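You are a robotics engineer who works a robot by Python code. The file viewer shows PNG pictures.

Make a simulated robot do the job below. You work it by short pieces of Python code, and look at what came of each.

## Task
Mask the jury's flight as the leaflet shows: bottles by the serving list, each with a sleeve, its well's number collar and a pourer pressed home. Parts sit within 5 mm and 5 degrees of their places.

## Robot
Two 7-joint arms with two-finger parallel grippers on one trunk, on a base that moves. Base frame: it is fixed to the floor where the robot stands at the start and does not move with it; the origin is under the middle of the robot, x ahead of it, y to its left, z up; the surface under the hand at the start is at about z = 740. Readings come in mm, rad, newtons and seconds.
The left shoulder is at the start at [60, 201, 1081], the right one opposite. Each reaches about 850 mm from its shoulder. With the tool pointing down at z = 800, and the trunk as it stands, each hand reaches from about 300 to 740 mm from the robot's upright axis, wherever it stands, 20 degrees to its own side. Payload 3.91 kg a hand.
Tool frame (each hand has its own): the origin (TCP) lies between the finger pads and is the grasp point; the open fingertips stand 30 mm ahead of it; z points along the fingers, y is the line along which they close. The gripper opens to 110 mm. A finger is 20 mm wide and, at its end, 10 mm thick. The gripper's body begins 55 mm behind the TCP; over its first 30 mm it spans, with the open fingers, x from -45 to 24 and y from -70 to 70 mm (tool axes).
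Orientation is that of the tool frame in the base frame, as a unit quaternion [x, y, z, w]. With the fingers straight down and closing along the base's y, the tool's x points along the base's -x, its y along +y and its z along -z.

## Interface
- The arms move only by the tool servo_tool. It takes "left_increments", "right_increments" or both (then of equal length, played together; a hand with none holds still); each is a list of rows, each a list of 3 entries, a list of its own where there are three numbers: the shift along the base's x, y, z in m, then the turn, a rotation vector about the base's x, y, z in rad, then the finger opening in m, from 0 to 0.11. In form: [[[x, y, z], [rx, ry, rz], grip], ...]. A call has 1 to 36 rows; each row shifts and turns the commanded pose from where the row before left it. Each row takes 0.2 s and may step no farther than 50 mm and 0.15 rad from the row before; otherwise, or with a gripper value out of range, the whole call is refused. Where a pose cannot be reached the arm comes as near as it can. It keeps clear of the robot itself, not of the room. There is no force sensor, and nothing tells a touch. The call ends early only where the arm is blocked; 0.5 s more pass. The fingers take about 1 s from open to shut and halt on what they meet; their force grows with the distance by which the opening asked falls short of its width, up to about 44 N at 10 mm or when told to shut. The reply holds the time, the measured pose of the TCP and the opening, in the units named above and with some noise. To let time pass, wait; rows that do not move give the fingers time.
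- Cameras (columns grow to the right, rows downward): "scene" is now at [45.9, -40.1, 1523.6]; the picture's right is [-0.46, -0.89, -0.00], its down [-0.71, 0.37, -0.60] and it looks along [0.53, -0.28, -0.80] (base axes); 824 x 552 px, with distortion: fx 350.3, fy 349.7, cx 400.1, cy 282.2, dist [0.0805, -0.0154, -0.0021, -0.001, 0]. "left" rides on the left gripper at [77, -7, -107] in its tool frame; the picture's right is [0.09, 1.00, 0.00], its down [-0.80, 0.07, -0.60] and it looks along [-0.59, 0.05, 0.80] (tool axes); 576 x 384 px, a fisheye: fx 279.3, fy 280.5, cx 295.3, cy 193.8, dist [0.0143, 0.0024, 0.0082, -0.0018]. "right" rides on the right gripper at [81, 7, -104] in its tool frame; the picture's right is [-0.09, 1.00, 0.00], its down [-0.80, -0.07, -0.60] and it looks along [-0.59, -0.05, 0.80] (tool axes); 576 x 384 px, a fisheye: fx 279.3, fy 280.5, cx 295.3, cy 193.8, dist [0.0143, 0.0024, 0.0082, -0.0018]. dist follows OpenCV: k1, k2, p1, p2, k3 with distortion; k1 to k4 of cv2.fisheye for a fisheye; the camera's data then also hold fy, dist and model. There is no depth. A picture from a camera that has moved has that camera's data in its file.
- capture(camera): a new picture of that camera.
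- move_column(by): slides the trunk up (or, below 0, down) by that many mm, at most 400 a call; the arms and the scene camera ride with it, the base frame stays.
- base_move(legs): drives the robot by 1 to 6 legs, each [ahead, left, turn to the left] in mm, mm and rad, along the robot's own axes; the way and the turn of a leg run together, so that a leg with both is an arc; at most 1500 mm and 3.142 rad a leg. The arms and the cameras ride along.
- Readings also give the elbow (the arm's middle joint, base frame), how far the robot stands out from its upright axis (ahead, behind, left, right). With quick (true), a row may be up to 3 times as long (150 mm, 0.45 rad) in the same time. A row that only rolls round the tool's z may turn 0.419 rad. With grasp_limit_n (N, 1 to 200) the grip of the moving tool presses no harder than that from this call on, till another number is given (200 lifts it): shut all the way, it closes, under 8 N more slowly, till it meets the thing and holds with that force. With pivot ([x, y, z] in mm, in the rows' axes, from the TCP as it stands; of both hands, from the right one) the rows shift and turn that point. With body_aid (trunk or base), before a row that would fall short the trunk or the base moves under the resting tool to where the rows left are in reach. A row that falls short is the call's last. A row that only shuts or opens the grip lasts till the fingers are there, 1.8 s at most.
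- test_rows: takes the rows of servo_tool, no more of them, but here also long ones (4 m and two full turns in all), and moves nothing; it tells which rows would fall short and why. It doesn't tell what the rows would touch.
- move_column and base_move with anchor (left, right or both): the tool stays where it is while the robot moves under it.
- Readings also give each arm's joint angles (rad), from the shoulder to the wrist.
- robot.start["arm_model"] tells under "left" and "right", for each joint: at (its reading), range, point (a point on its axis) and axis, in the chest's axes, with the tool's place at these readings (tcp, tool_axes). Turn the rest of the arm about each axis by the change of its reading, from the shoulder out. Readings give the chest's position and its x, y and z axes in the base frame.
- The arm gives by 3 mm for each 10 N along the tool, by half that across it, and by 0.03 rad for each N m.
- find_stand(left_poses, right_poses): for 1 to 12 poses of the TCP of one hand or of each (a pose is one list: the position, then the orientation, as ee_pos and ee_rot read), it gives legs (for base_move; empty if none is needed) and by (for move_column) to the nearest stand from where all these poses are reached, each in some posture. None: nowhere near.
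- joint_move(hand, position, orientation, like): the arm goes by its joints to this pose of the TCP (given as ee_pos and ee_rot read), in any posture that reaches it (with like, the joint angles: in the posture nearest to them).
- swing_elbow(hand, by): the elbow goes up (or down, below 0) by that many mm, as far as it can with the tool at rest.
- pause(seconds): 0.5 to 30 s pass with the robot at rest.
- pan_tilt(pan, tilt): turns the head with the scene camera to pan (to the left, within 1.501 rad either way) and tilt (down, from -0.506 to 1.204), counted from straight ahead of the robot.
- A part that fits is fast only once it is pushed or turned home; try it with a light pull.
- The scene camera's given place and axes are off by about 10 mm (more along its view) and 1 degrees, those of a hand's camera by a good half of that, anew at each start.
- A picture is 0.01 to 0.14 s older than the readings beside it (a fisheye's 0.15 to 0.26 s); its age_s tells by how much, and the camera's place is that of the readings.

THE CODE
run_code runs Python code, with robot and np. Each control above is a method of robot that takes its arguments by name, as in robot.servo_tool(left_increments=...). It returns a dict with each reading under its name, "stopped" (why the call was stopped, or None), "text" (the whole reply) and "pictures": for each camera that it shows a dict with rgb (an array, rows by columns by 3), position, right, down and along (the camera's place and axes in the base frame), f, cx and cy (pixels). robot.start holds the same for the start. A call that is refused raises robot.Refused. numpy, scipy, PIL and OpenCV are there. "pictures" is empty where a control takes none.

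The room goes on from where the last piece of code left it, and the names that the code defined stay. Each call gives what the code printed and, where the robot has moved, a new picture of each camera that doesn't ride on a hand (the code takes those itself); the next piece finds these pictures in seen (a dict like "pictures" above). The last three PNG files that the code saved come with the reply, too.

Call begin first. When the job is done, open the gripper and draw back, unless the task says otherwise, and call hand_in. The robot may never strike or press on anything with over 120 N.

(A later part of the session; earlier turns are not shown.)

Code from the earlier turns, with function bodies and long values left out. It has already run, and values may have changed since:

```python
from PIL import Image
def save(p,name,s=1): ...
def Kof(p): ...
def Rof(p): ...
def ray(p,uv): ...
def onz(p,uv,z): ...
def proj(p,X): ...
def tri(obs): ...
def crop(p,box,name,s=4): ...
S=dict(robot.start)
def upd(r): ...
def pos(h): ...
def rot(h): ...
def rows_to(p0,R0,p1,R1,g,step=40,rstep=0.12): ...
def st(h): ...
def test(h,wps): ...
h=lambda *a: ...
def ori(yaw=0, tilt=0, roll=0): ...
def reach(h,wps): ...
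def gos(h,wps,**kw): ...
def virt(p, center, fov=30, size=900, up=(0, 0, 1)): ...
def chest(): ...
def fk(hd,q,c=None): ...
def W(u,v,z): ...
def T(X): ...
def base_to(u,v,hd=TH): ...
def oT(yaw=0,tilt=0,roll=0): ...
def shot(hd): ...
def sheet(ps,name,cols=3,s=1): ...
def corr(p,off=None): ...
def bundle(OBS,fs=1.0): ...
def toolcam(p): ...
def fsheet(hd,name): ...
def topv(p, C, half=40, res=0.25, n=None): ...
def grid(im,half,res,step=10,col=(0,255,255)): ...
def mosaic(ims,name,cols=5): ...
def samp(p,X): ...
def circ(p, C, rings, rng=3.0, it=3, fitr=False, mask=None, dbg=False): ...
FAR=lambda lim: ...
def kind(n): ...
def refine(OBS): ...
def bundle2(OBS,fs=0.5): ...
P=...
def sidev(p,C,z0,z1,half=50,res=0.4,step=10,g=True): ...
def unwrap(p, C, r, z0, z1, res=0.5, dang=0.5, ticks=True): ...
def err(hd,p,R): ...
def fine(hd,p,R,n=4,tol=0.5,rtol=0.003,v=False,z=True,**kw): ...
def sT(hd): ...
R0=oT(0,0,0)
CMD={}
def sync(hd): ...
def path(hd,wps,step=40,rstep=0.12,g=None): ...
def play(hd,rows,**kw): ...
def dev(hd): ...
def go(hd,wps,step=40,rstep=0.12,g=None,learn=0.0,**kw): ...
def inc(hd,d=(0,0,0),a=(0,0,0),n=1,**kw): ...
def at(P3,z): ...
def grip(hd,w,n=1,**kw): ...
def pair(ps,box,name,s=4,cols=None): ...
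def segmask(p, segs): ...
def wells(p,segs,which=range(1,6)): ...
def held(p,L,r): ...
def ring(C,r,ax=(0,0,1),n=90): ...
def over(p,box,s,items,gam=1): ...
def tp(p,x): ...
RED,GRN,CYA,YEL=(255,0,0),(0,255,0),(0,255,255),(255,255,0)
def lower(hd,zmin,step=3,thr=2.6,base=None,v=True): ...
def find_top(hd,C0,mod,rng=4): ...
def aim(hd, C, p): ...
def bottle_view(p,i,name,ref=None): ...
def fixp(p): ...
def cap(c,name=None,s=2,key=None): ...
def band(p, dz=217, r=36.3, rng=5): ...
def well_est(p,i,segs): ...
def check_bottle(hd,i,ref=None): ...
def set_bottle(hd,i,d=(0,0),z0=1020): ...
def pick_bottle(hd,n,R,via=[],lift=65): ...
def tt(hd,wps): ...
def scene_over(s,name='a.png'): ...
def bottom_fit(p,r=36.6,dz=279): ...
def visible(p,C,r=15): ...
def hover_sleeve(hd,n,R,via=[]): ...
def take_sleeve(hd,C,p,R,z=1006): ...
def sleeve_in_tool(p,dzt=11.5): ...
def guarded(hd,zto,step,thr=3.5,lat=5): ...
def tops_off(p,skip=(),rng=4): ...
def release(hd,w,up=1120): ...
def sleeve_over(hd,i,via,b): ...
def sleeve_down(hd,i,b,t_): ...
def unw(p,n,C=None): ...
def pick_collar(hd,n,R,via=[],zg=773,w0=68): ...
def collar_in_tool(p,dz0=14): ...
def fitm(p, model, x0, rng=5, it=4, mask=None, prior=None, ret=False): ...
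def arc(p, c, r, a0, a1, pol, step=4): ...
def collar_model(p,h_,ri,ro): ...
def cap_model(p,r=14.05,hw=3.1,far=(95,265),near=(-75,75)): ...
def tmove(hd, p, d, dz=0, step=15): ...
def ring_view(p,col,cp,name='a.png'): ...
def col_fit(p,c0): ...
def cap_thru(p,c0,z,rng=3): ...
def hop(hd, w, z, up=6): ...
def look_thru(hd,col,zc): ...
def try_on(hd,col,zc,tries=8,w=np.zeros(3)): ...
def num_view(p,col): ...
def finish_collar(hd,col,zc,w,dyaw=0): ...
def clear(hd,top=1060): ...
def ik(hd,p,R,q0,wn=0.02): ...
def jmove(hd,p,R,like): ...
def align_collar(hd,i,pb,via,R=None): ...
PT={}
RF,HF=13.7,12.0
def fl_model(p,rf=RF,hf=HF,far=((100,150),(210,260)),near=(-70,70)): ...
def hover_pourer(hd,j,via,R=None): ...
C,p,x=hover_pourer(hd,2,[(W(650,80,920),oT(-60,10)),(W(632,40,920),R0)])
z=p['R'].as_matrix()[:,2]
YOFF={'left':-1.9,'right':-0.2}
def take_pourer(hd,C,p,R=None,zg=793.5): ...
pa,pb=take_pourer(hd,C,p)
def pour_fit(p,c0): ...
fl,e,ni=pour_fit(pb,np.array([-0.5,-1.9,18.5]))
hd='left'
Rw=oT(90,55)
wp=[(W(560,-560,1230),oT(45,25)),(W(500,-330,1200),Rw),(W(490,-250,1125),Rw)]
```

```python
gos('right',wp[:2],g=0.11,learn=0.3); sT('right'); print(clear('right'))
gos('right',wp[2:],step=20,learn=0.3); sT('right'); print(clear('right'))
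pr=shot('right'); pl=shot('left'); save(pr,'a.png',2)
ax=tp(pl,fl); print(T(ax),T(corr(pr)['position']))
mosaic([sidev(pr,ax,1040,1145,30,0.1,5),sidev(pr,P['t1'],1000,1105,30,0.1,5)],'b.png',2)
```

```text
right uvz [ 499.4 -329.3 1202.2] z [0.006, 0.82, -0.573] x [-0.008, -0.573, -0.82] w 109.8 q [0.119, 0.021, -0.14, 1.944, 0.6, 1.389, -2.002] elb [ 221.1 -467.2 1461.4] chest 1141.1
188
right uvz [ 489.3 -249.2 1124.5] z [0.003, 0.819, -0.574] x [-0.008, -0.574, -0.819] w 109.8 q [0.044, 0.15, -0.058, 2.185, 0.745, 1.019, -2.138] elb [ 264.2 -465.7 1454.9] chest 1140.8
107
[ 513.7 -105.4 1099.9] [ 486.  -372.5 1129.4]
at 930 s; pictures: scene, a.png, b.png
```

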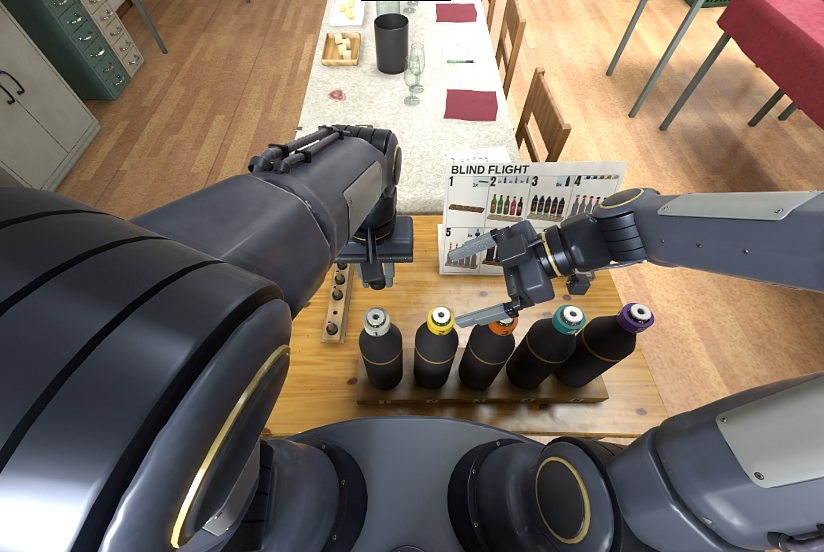

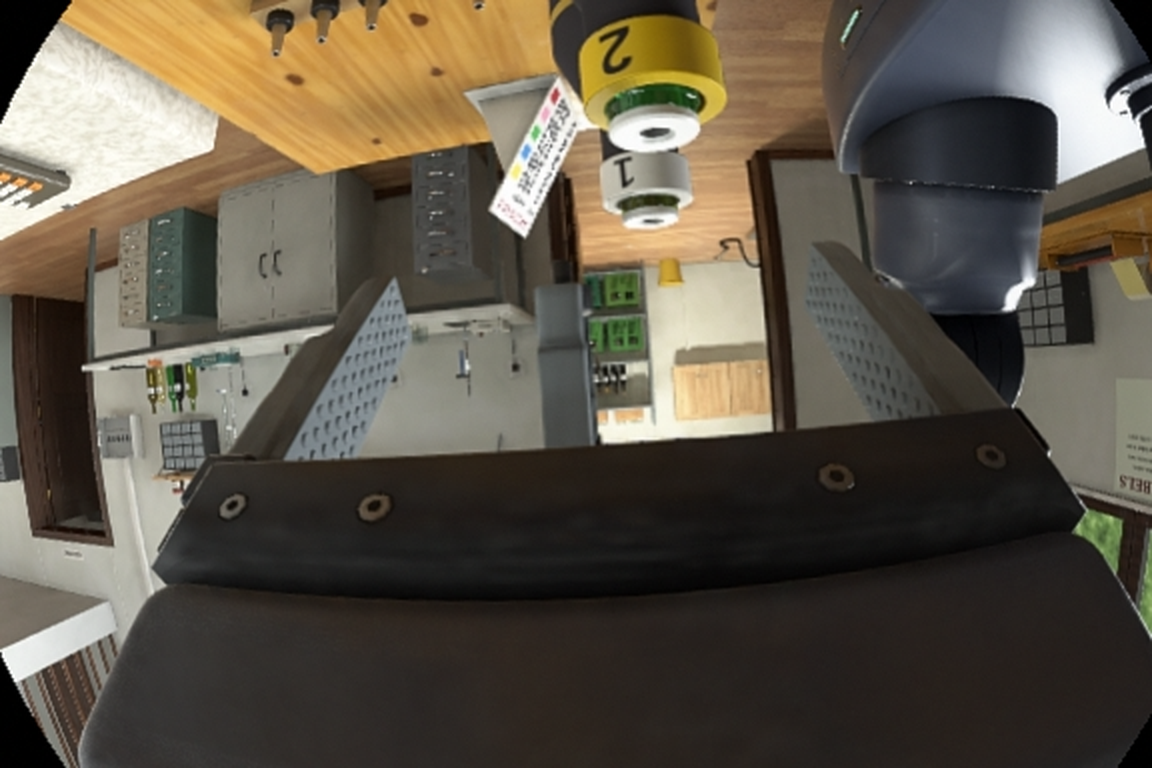

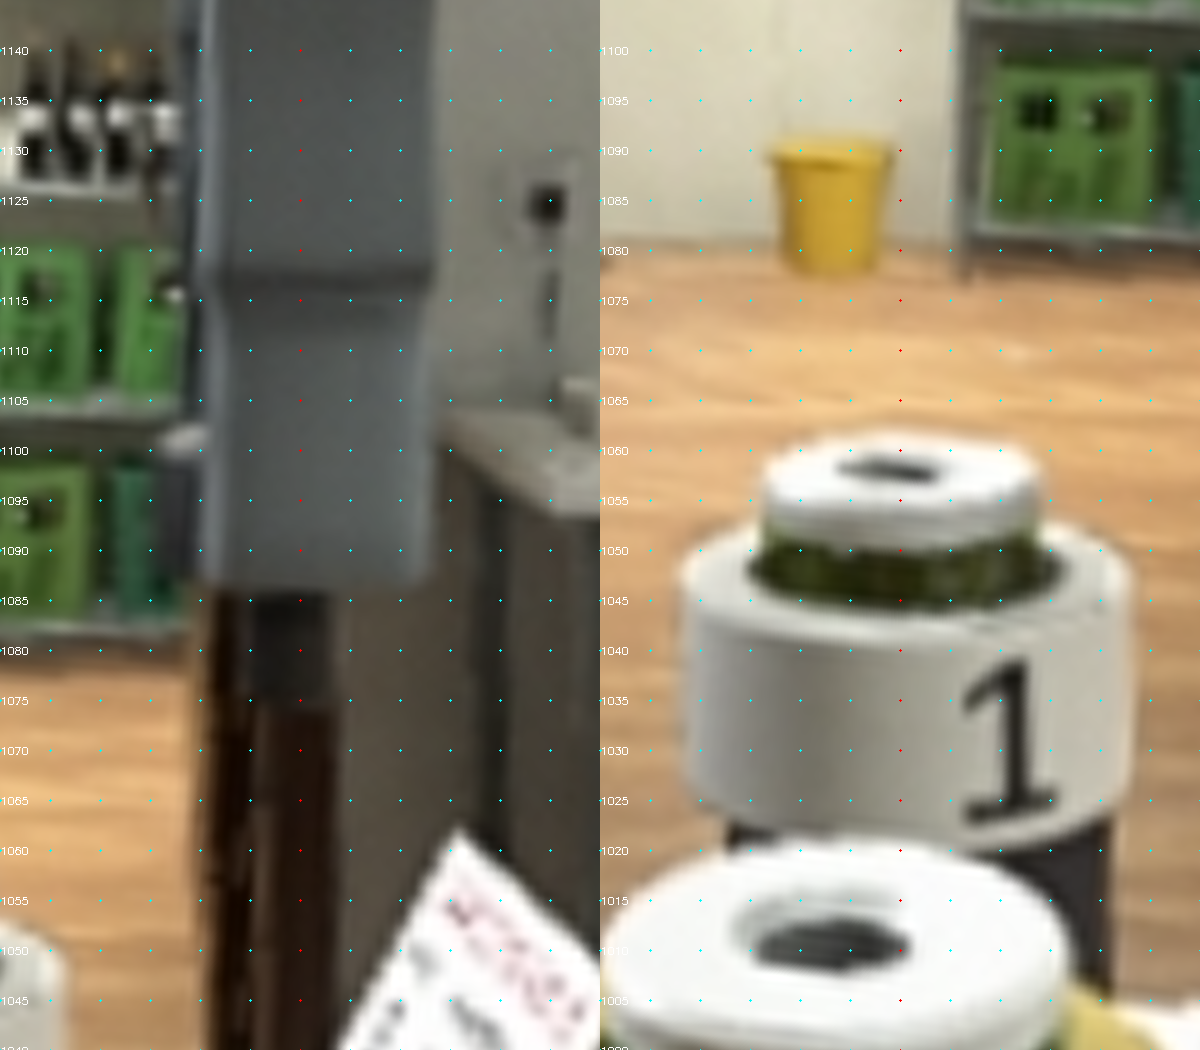

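```python
def cap_fit(p,i,rng=8):
    c0=p['R'].inv().apply(P['t%d'%i]-p['tcp'])
    # far half of the cap's rim against the collar and the hole's edge
    x,e,ni=fitm(p,lambda x:[arc(p,x,14.05,100,260,0),arc(p,x+[0,0,3.1],14.05,-70,70,-1)],c0,rng=rng,prior=[1e-3,1e-3,1])
    return x,e,ni,c0
hd='left'
x,e,ni,c0=cap_fit(pl,1); print(x,e,ni,c0)
xh,e,ni=fitm(pl,lambda y:[arc(pl,y+[0,0,1.6],5.0,0,356,1)],x,rng=3,prior=[1e-3,1e-3,100]); print('hole',xh,e,ni)
z=pl['R'].as_matrix()[:,2]
Image.fromarray(over(pl,(235,10,355,130),8,[(ring(tp(pl,x),14.05,z,40),RED),(ring(tp(pl,x+[0,0,1.6]),5,z,20),GRN),(ring(tp(pl,x),6.6,z,20),CYA)],1)).save('a.png')
```

```text
[45.2  2.  61.9] 0.13 70 [45.7  1.6 61.4]
hole [44.8  2.  61.9] 0.2 90
at 930 s; pictures: a.png
```

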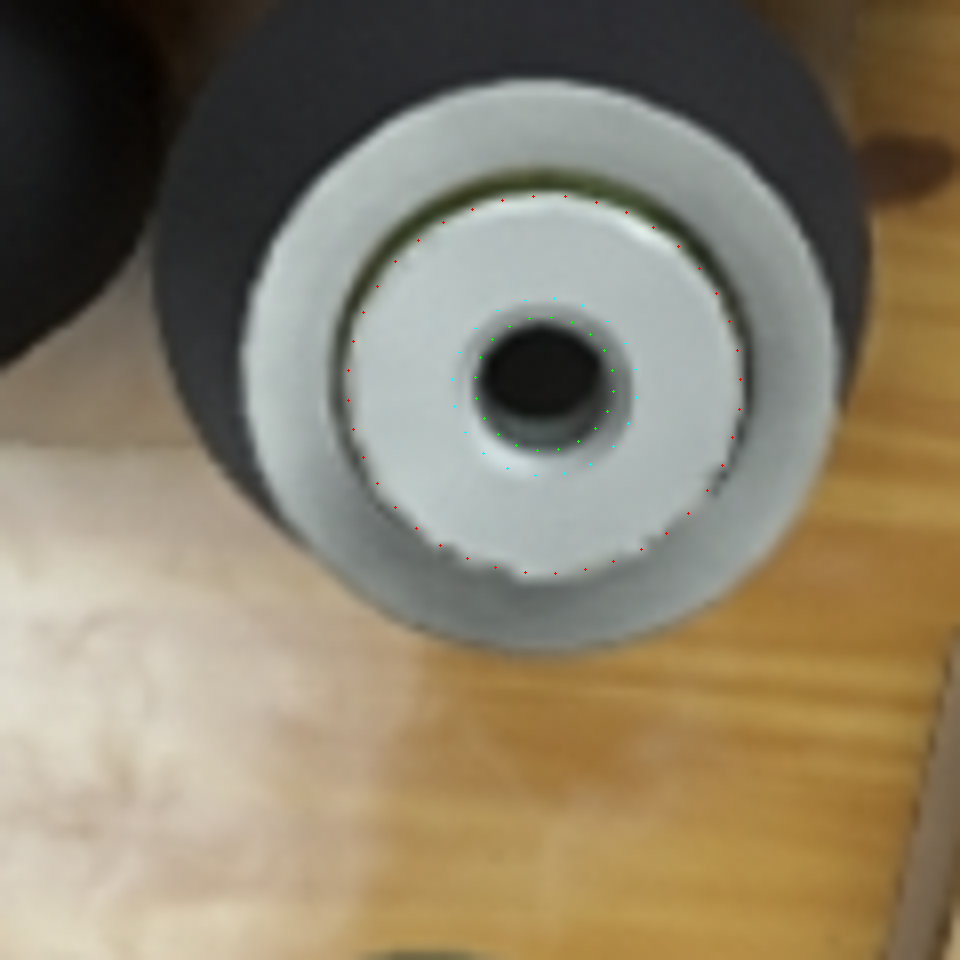

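```python
cap1=np.array([45.1,2.0,61.9])
tmove(hd,pl,cap1[:2]-fl[:2]); inc(hd,(0,0,-12),n=2)
pl=shot('left'); pr=cap('right'); print(dev(hd))
cz=61.9-12; z=pl['R'].as_matrix()[:,2]
cc=np.r_[fl[:2],cz]
a=over(pl,(235,70,355,200),8,[(ring(tp(pl,cc+[0,0,3.1]),14.05,z,40),RED),(ring(tp(pl,cc),14.05,z,40),GRN),(ring(tp(pl,cc+[0,0,10.4]),22.6,z,60),CYA),(ring(tp(pl,fl+[0,0,HF]),RF,z,40),YEL)],0.8)
mosaic([a,sidev(pr,P['t1'],1020,1124,30,0.1,5)],'a.png',2)
```

```text
(array([-1.1,  1.5, -0.3]), array([-1.2,  0.3,  2.3]))
at 933 s; pictures: scene, a.png
```

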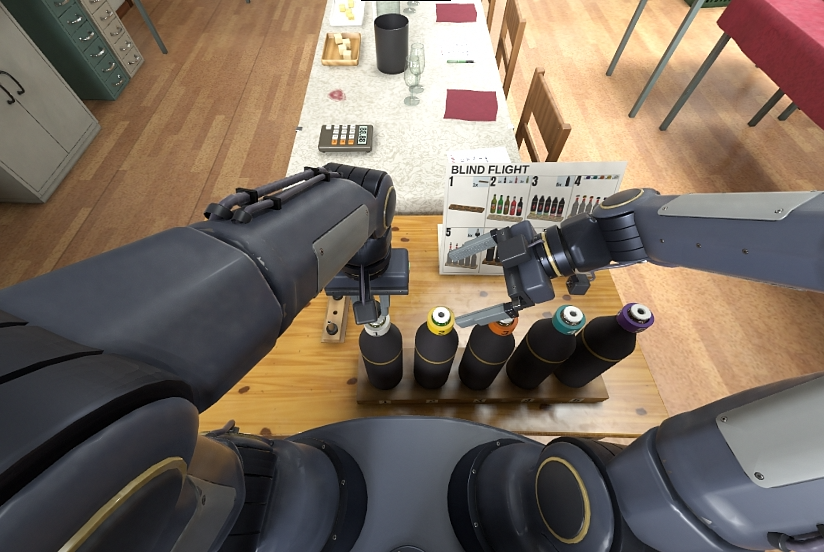

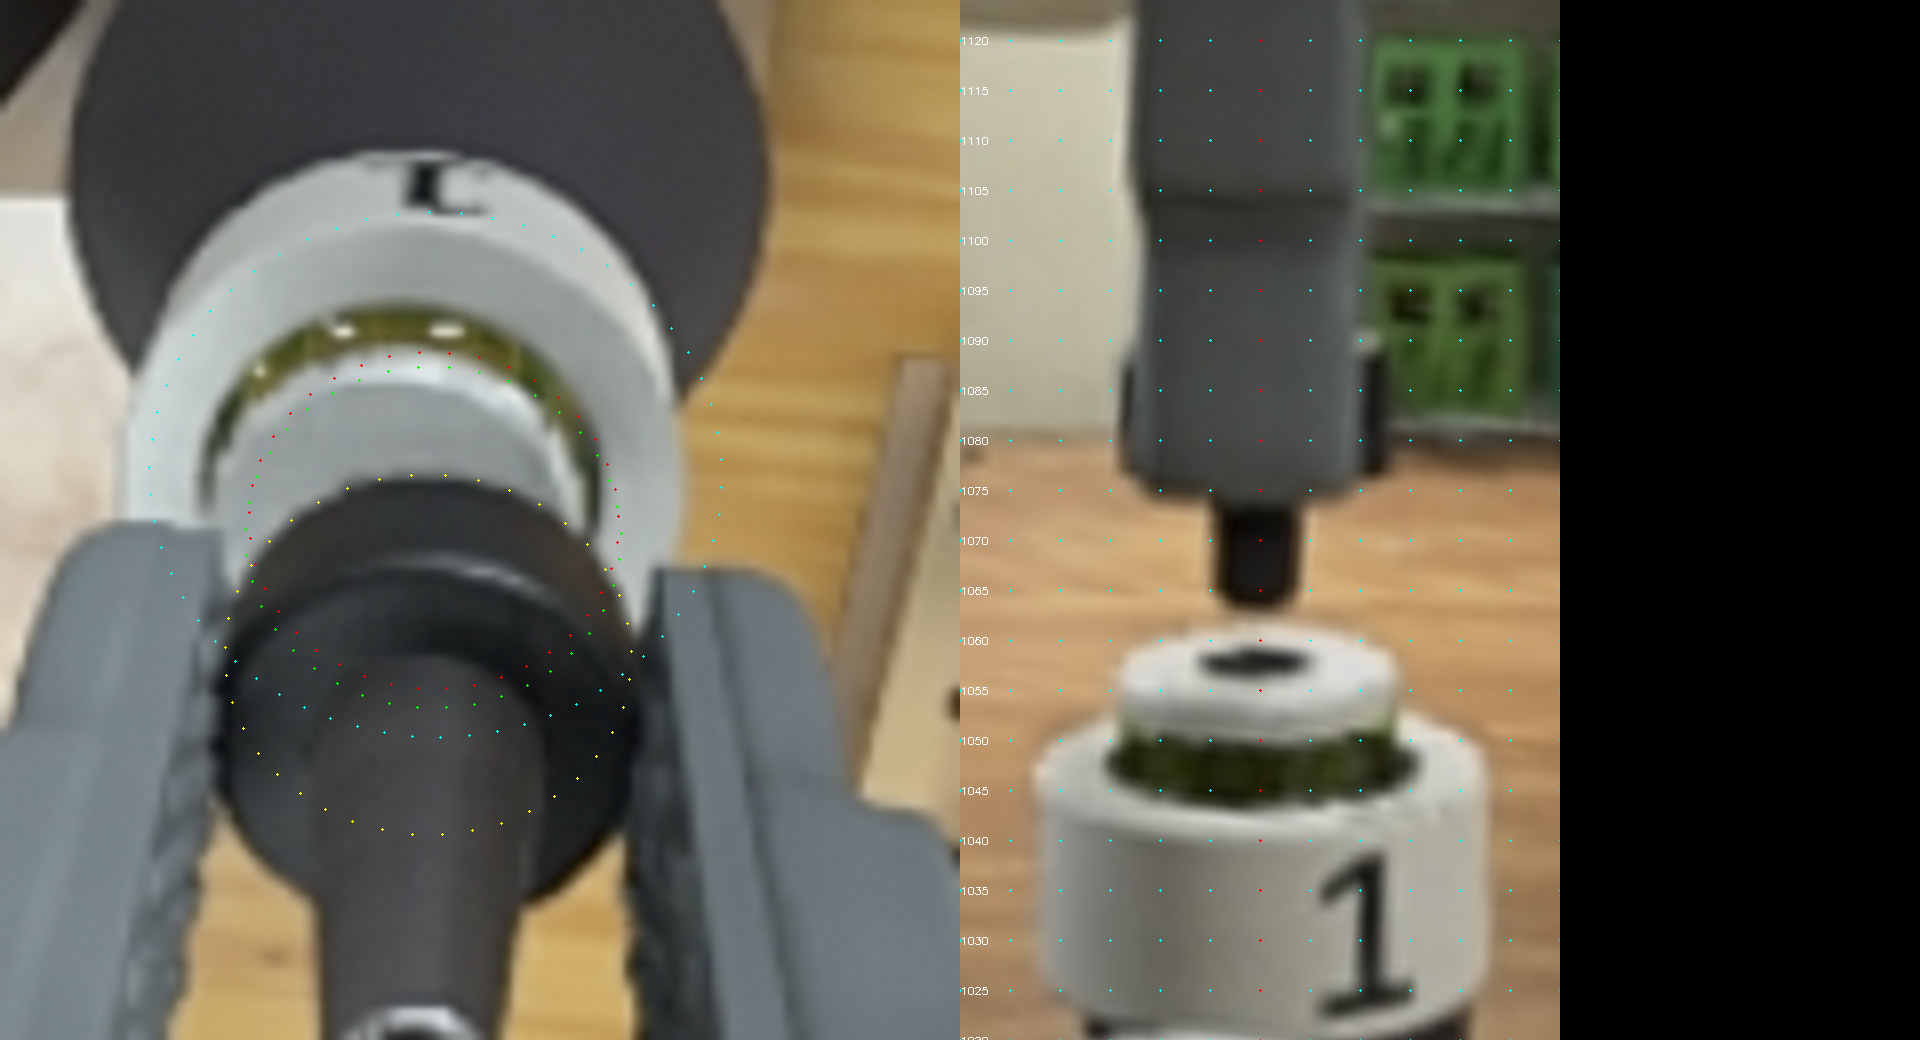

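```python
LS=14.0
def look_cap(hd,fl,zc,c0=None,rng=6):
    # zc: TCP height at which the stem's tip is level with the cap
    p=shot(hd); z=CMD[hd][0][2]-zc+fl[2]+HF+LS
    c0=np.r_[fl[:2] if c0 is None else c0,z]
    x,e,ni=fitm(p,lambda x:[arc(p,x+[0,0,3.1],14.05,-76,76,-1)],c0,rng=rng,prior=[1e-3,1e-3,100])
    return x[:2]-fl[:2],p,e,ni
zc=CMD[hd][0][2]-5.3; print(zc)
d,p,e,ni=look_cap(hd,fl,zc,fl[:2]+[0,-2.5],3); print(d,e,ni)
est=[CMD[hd][0]+p['R'].apply([d[0],d[1],0])]
for k in range(2):
    w=np.mean(est,0)-CMD[hd][0]; hop(hd,w,zc+3,up=4); d,p,e,ni=look_cap(hd,fl,zc,rng=4); print(d,e,ni,dev(hd)[0])
    est.append(CMD[hd][0]+p['R'].apply([d[0],d[1],0]))
w=np.mean(est,0)-CMD[hd][0]; print(T(w))
pr=cap('right'); cc=np.r_[fl[:2],3+fl[2]+HF+LS]; z=p['R'].as_matrix()[:,2]
a=over(p,(235,70,355,200),8,[(ring(tp(p,cc+[0,0,3.1]),14.05,z,40),RED),(ring(tp(p,fl+[0,0,HF]),RF,z,40),YEL)],0.8)
mosaic([a,sidev(pr,P['t1'],1020,1124,30,0.1,5)],'a.png',2)
```

```text
1102.26
[-0.  -2.7] 0.2 37
[0.2 0.8] 0.29 35 [ 0.   0.6 -1.1]
[-0.6  0.9] 0.2 36 [-0.6  0.3 -0.1]
[0.2 0.3 0.8]
at 937 s; pictures: scene, a.png
```

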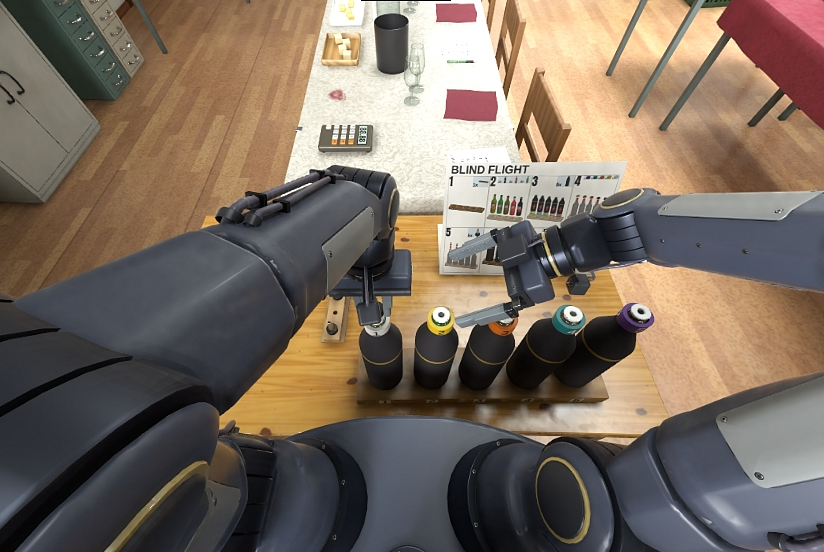

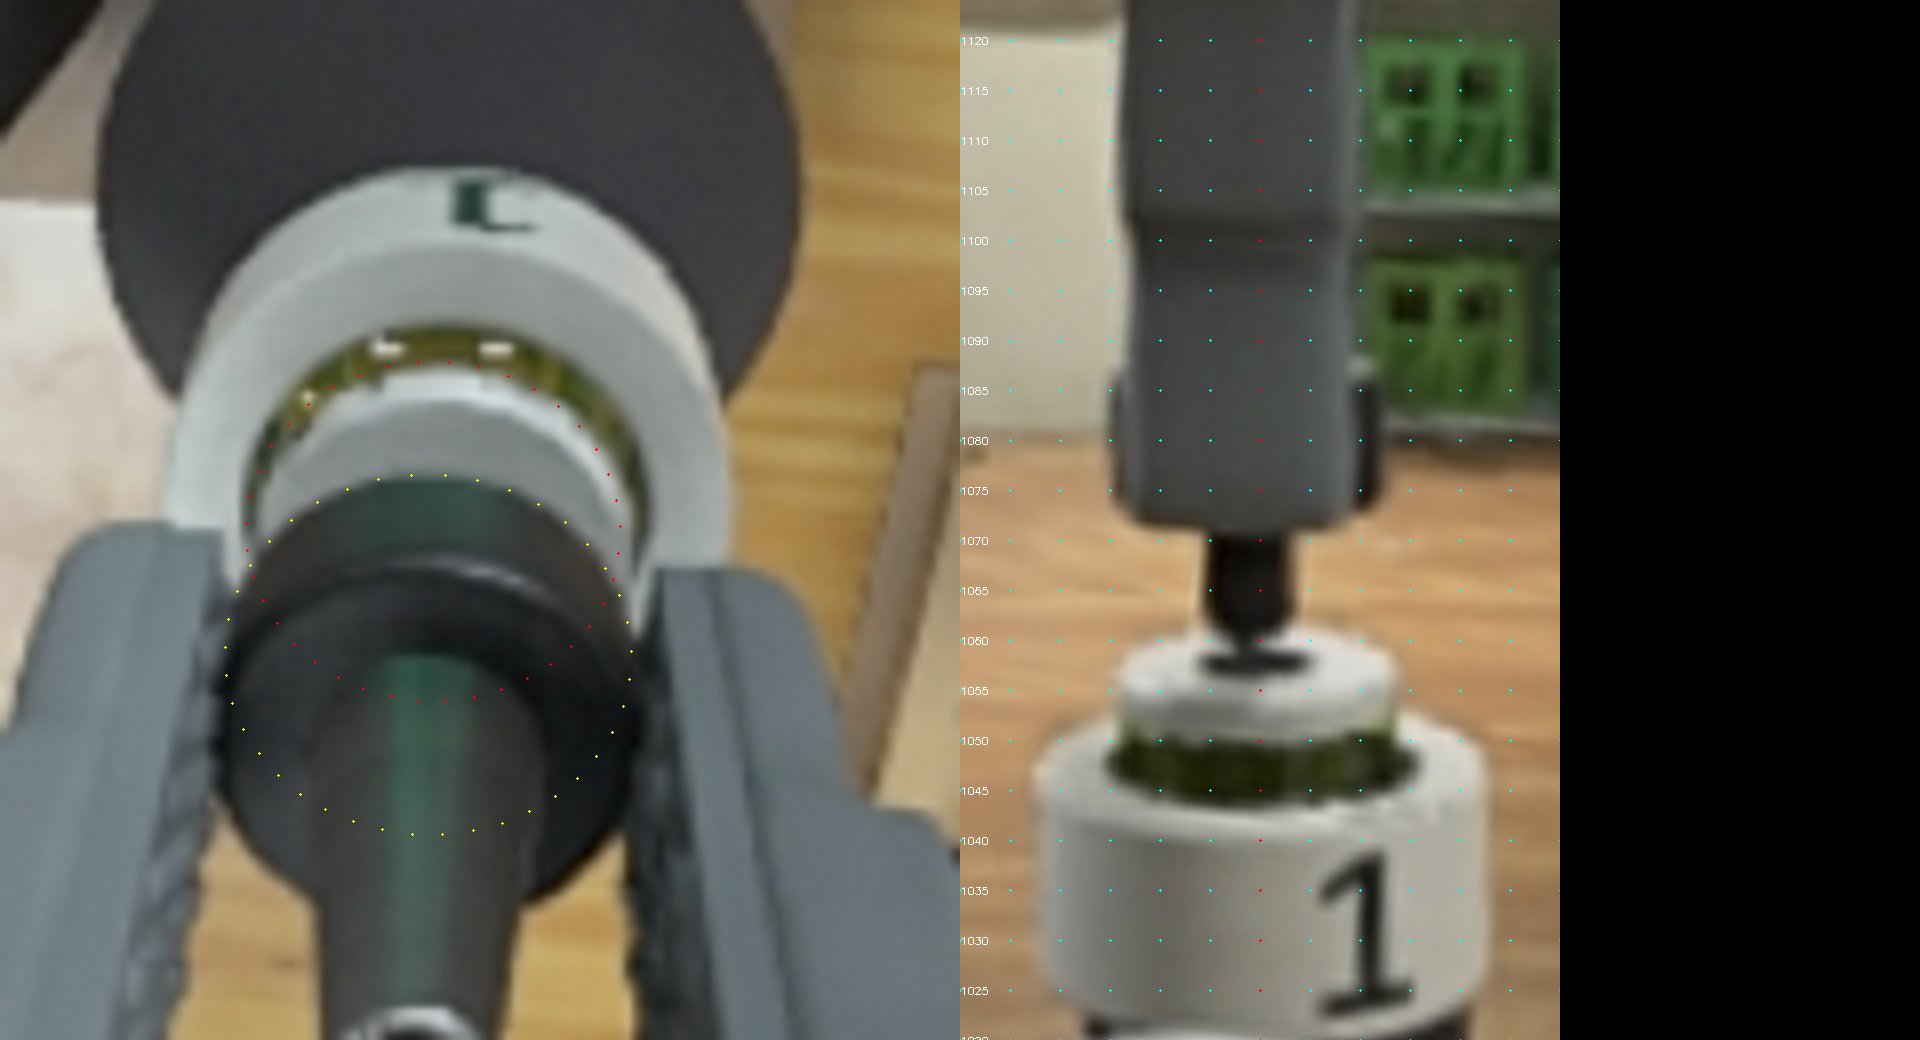

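```python
def push(hd,zto,step=2,thr=8):
    log=[]
    while CMD[hd][0][2]>zto+0.01:
        inc(hd,(0,0,-min(step,CMD[hd][0][2]-zto))); d,a=dev(hd); log.append((round(float(pos(hd)[2]-zc),1),np.round(d,1).tolist()))
        if d[2]>thr: break
    print(log)
hop(hd,w+W(0,0.3,0),zc+2,up=3)
push(hd,zc-22,2,5)
p=shot(hd); pr=cap('right'); print(pour_fit(p,fl))
mosaic([over(p,(235,70,355,200),8,[(ring(tp(p,fl+[0,0,HF]),RF,z,40),YEL)],0.8),sidev(pr,P['t1'],1020,1124,30,0.1,5)],'a.png',2)
```

```text
[(-0.2, [-1.2, 0.6, -0.2]), (-1.0, [0.1, 0.2, 1.0]), (-3.9, [0.9, -0.3, 0.1]), (-5.8, [0.8, 0.4, 0.2]), (-6.9, [0.3, 1.2, 1.1]), (-8.8, [0.2, 1.0, 1.2]), (-10.5, [1.6, 0.0, 1.5]), (-13.7, [1.1, -0.4, 0.3]), (-14.0, [1.2, -0.2, 2.0]), (-13.9, [1.2, 0.0, 4.1]), (-13.9, [1.2, -0.1, 6.1])]
(array([-0.8, -2. , 19. ]), 0.2, 44)
at 944 s; pictures: scene, a.png
```

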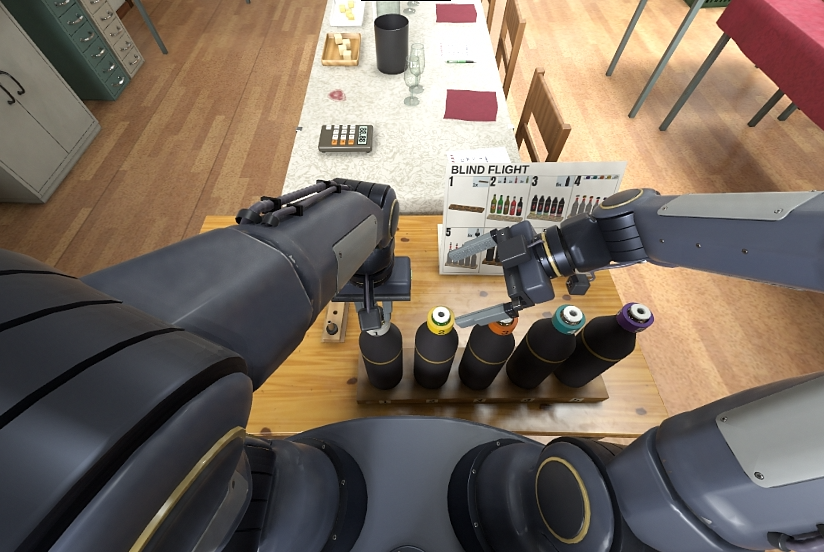

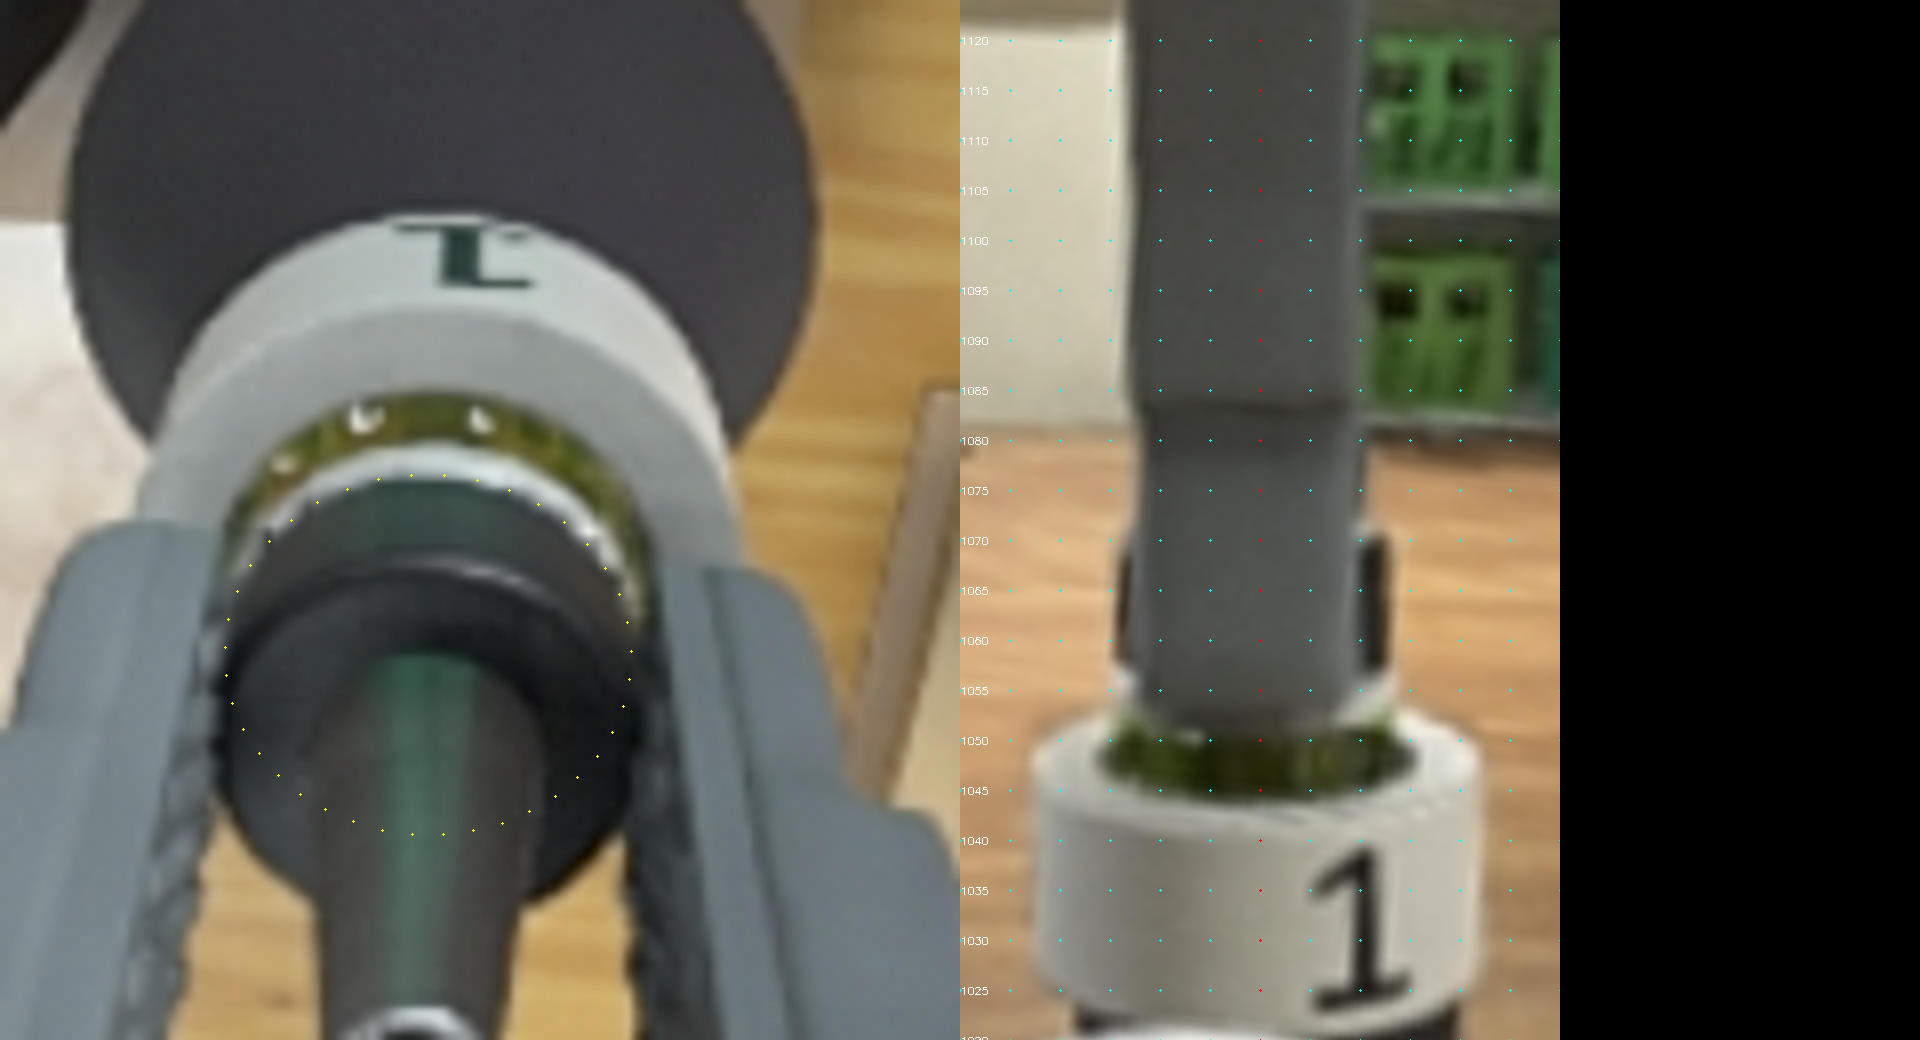

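```python
import inspect
print(dev('left'), T(pos('left')), zc)
```

```text
(array([ 1.2, -0.1,  6.1]), array([-1.4,  2.3,  2.3])) [ 467.7 -100.7 1088.4] 1102.26
at 944 s; pictures: none, as the robot has not moved
```

```python
hd='left'
push(hd,CMD[hd][0][2]-4,2,11)
print('width',S['left_width'])
log=[]
for k in range(12):
    inc(hd,(0,0,2.0 if k<4 else 1.0)); d,a=dev(hd); log.append((round(float(CMD[hd][0][2]-zc),1),round(float(pos(hd)[2]-zc),1),np.round(d,1).tolist()))
    if d[2]<-1.6 or pos(hd)[2]-zc>-12.6: break
print(log)
pr=shot('right'); save(pr,'a.png',2)
```

```text
[(-13.9, [1.2, -0.1, 8.1]), (-13.9, [1.2, -0.2, 10.1])]
width 26.4
[(-22.0, -13.9, [1.2, -0.2, 8.1]), (-20.0, -13.9, [1.2, -0.1, 6.1]), (-18.0, -13.9, [1.2, -0.1, 4.1]), (-16.0, -13.9, [1.2, -0.1, 2.1]), (-15.0, -13.9, [1.2, 0.0, 1.1]), (-14.0, -13.9, [1.2, 0.0, 0.1]), (-13.0, -13.1, [1.4, 0.3, -0.1]), (-12.0, -12.2, [-0.5, 0.9, -0.2])]
at 949 s; pictures: scene, a.png
```

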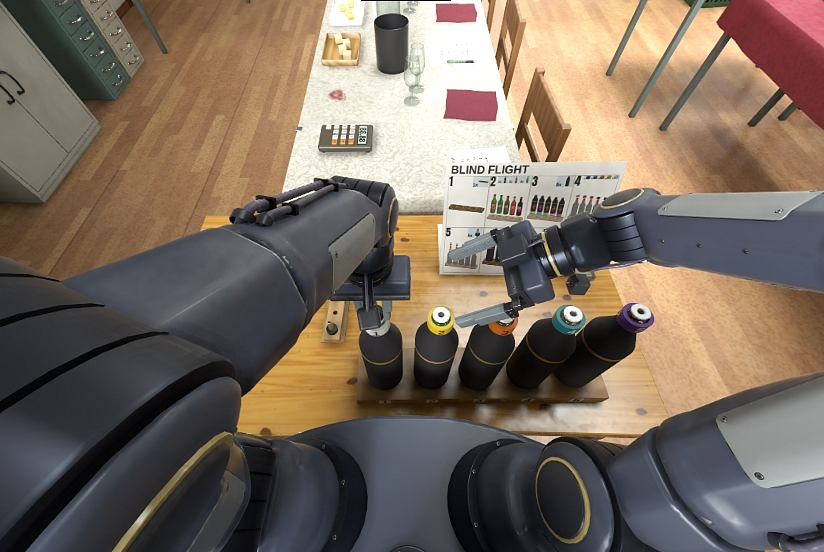

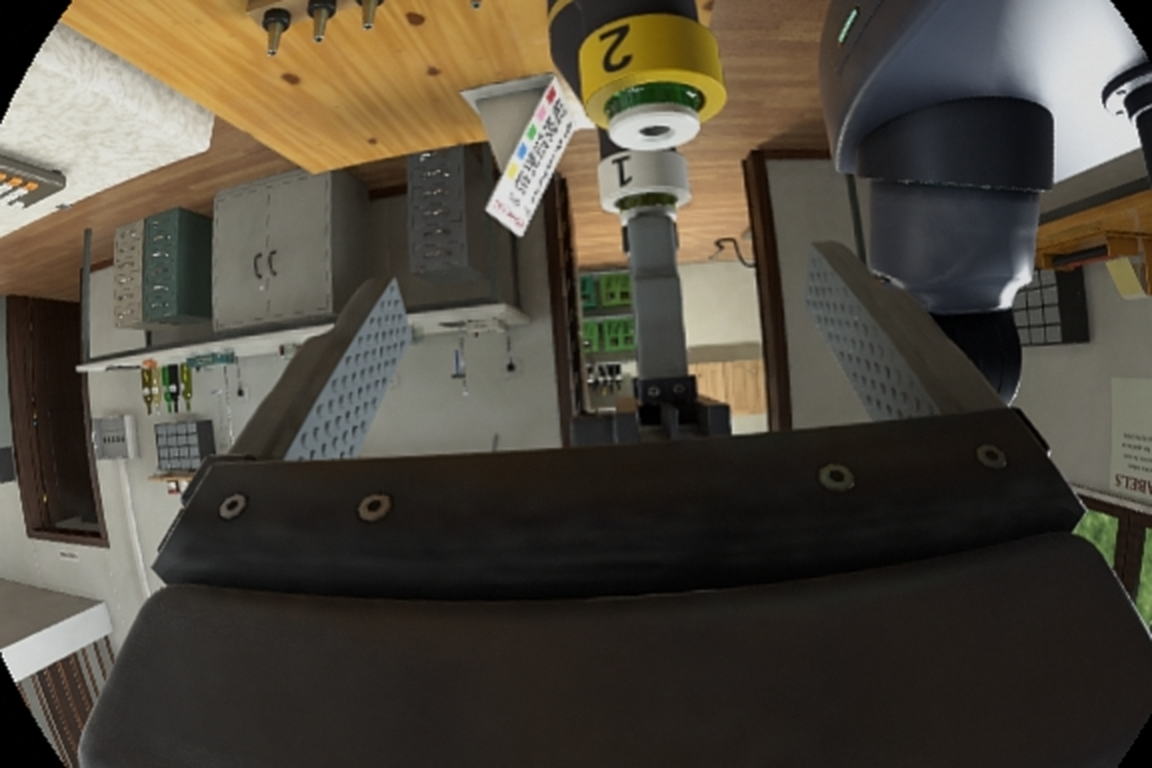

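```python
pl1=shot(hd); pr1=cap('right')
push(hd,zc-18,2,11)
pl2=shot(hd); pr2=cap('right')
pair([pl1,pl2],(225,70,365,240),'a.png',6)
pair([pr1,pr2],(280,60,370,150),'b.png',9)
```

```text
[(-12.9, [0.6, 0.7, 1.1]), (-13.0, [0.5, 0.4, 3.0]), (-13.0, [0.4, 0.3, 5.0])]
at 951 s; pictures: scene, a.png, b.png
```

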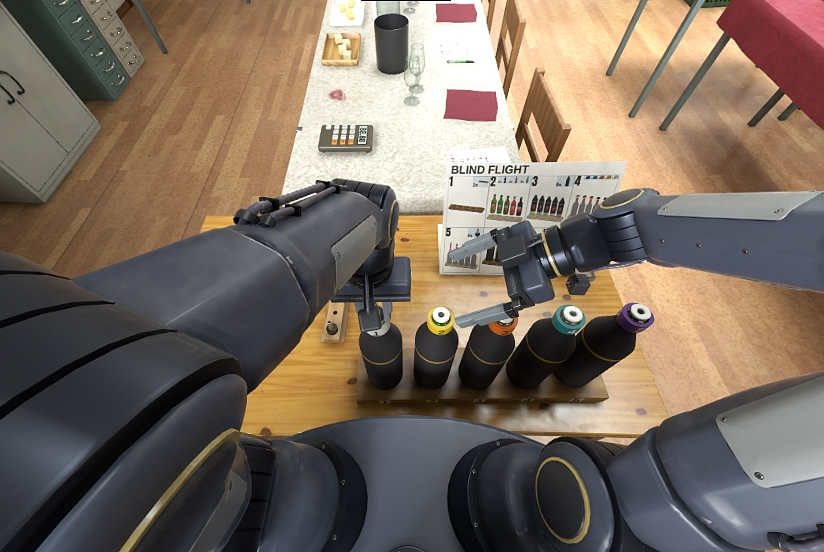

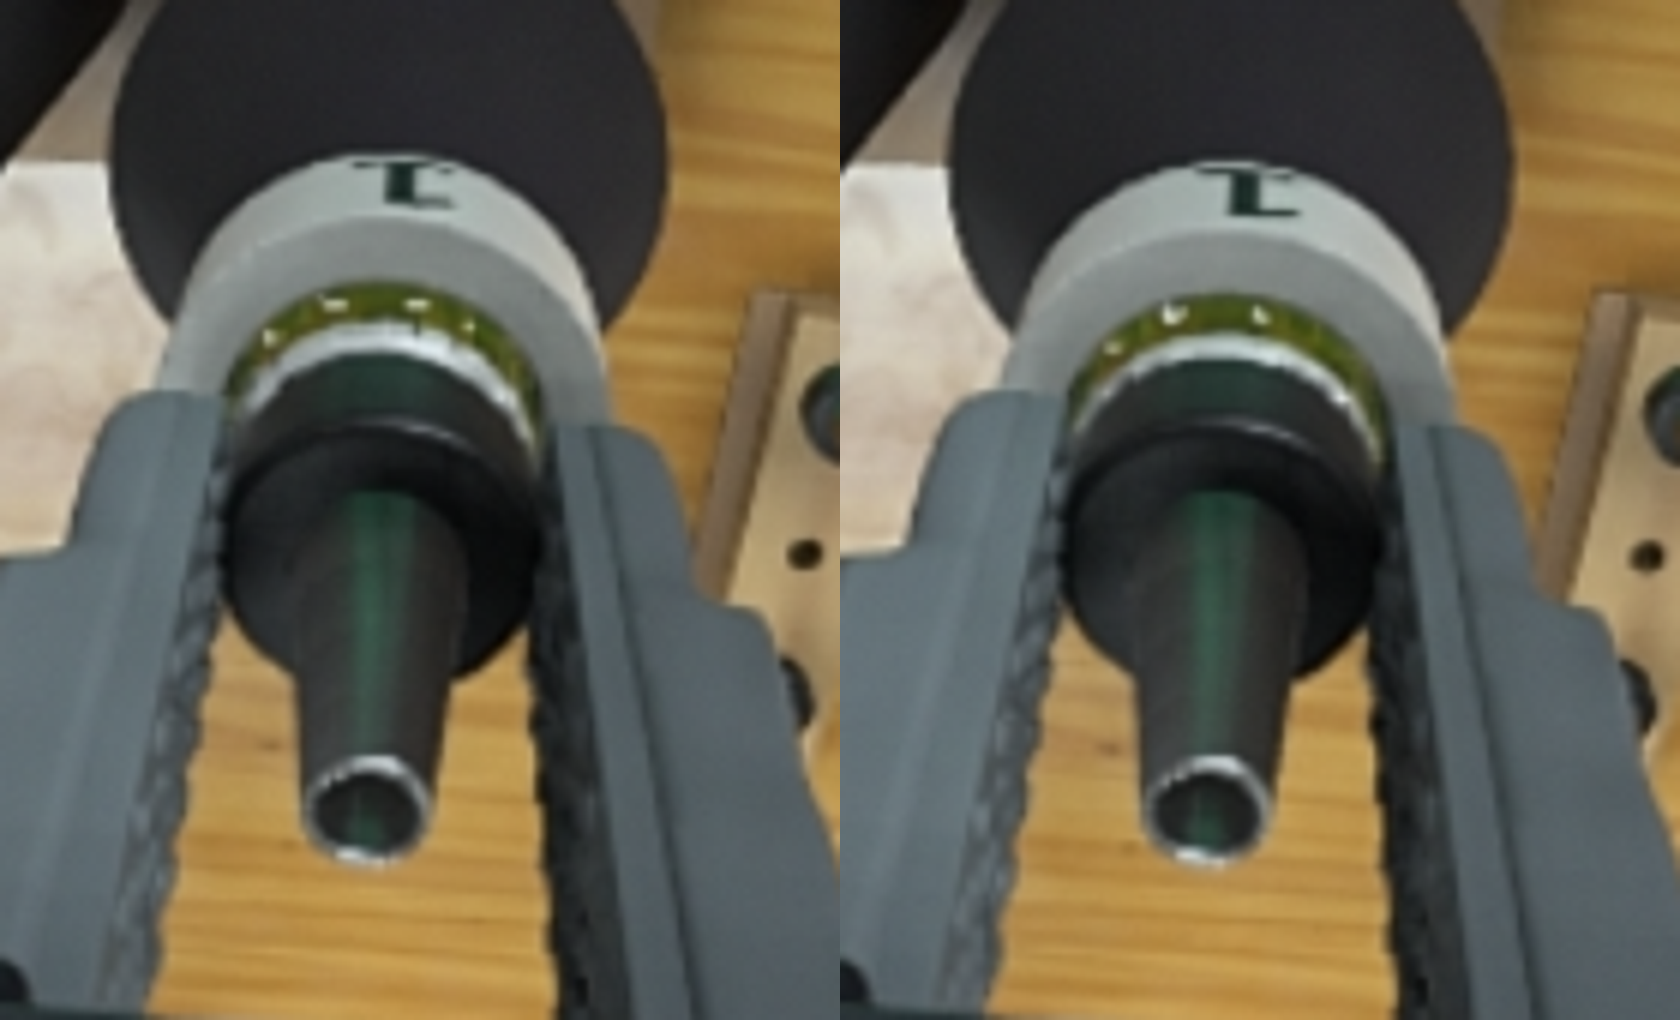

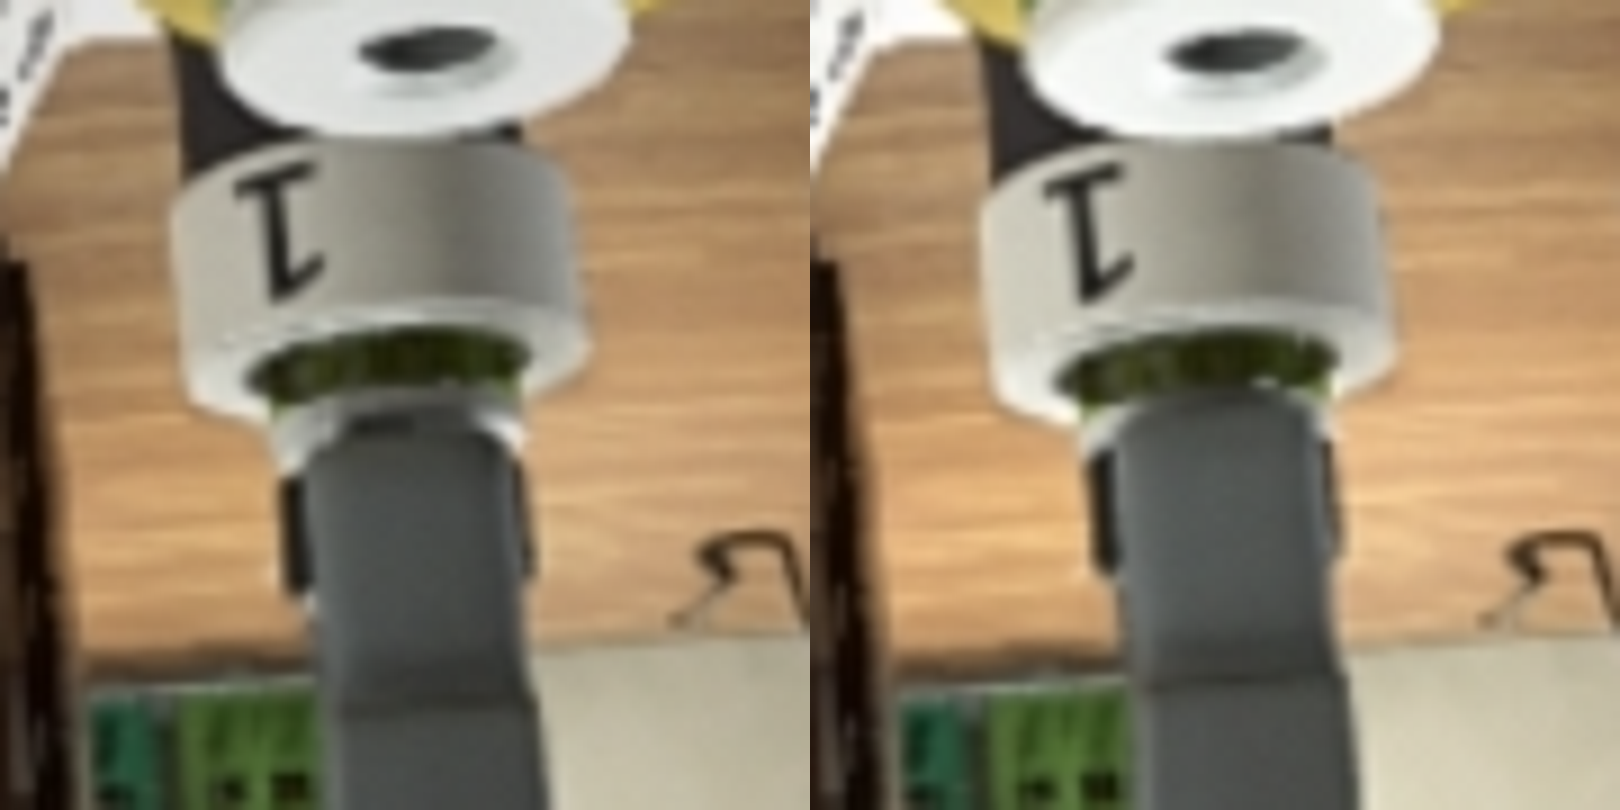

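```python
print(pl1['tcp'][2]-zc, pl2['tcp'][2]-zc, pr1.get('age_s'), pl1.get('age_s'))
push(hd,zc-22,2,11)
inc(hd,(0,0,max(0,dev(hd)[0][2]-0.5))); print(dev(hd))
grip(hd,36); print(pos(hd)[2]-zc)
inc(hd,(0,0,4.5),n=2); pa=shot(hd); ra=cap('right'); print(pos(hd)[2]-zc,dev(hd))
print(grip(hd,0)); pb=shot(hd); rb=cap('right'); print(pos(hd)[2]-zc,dev(hd))
z0=CMD[hd][0][2]
push(hd,z0-14,2,10.5)
pc=shot(hd); rc=cap('right')
pair([pa,pb,pc],(225,70,365,240),'a.png',4)
pair([ra,rb,rc],(290,60,360,150),'b.png',8)
```

```text
-12.174288145372657 -14.300463174578908 0.227 0.189
[(-13.0, [0.5, 0.2, 7.0]), (-13.0, [0.5, 0.2, 9.0])]
(array([0.6, 0.9, 0.6]), array([-3.4,  2.1,  2.3]))
-13.559999999999945
-8.259999999999991 (array([1.1, 1.3, 0.7]), array([-1.2,  0.3,  2.3]))
26.1
-8.8599999999999 (array([-1. ,  1. ,  0.1]), array([-0.5, -7.7,  2.3]))
[(-9.0, [-1.0, 1.0, 2.0]), (-9.0, [-1.0, 1.0, 4.0]), (-8.9, [-0.6, 0.7, 6.1]), (-9.4, [0.9, 0.3, 7.6]), (-9.4, [1.0, 0.1, 9.6]), (-9.5, [0.6, 0.1, 11.5])]
at 959 s; pictures: scene, a.png, b.png
```

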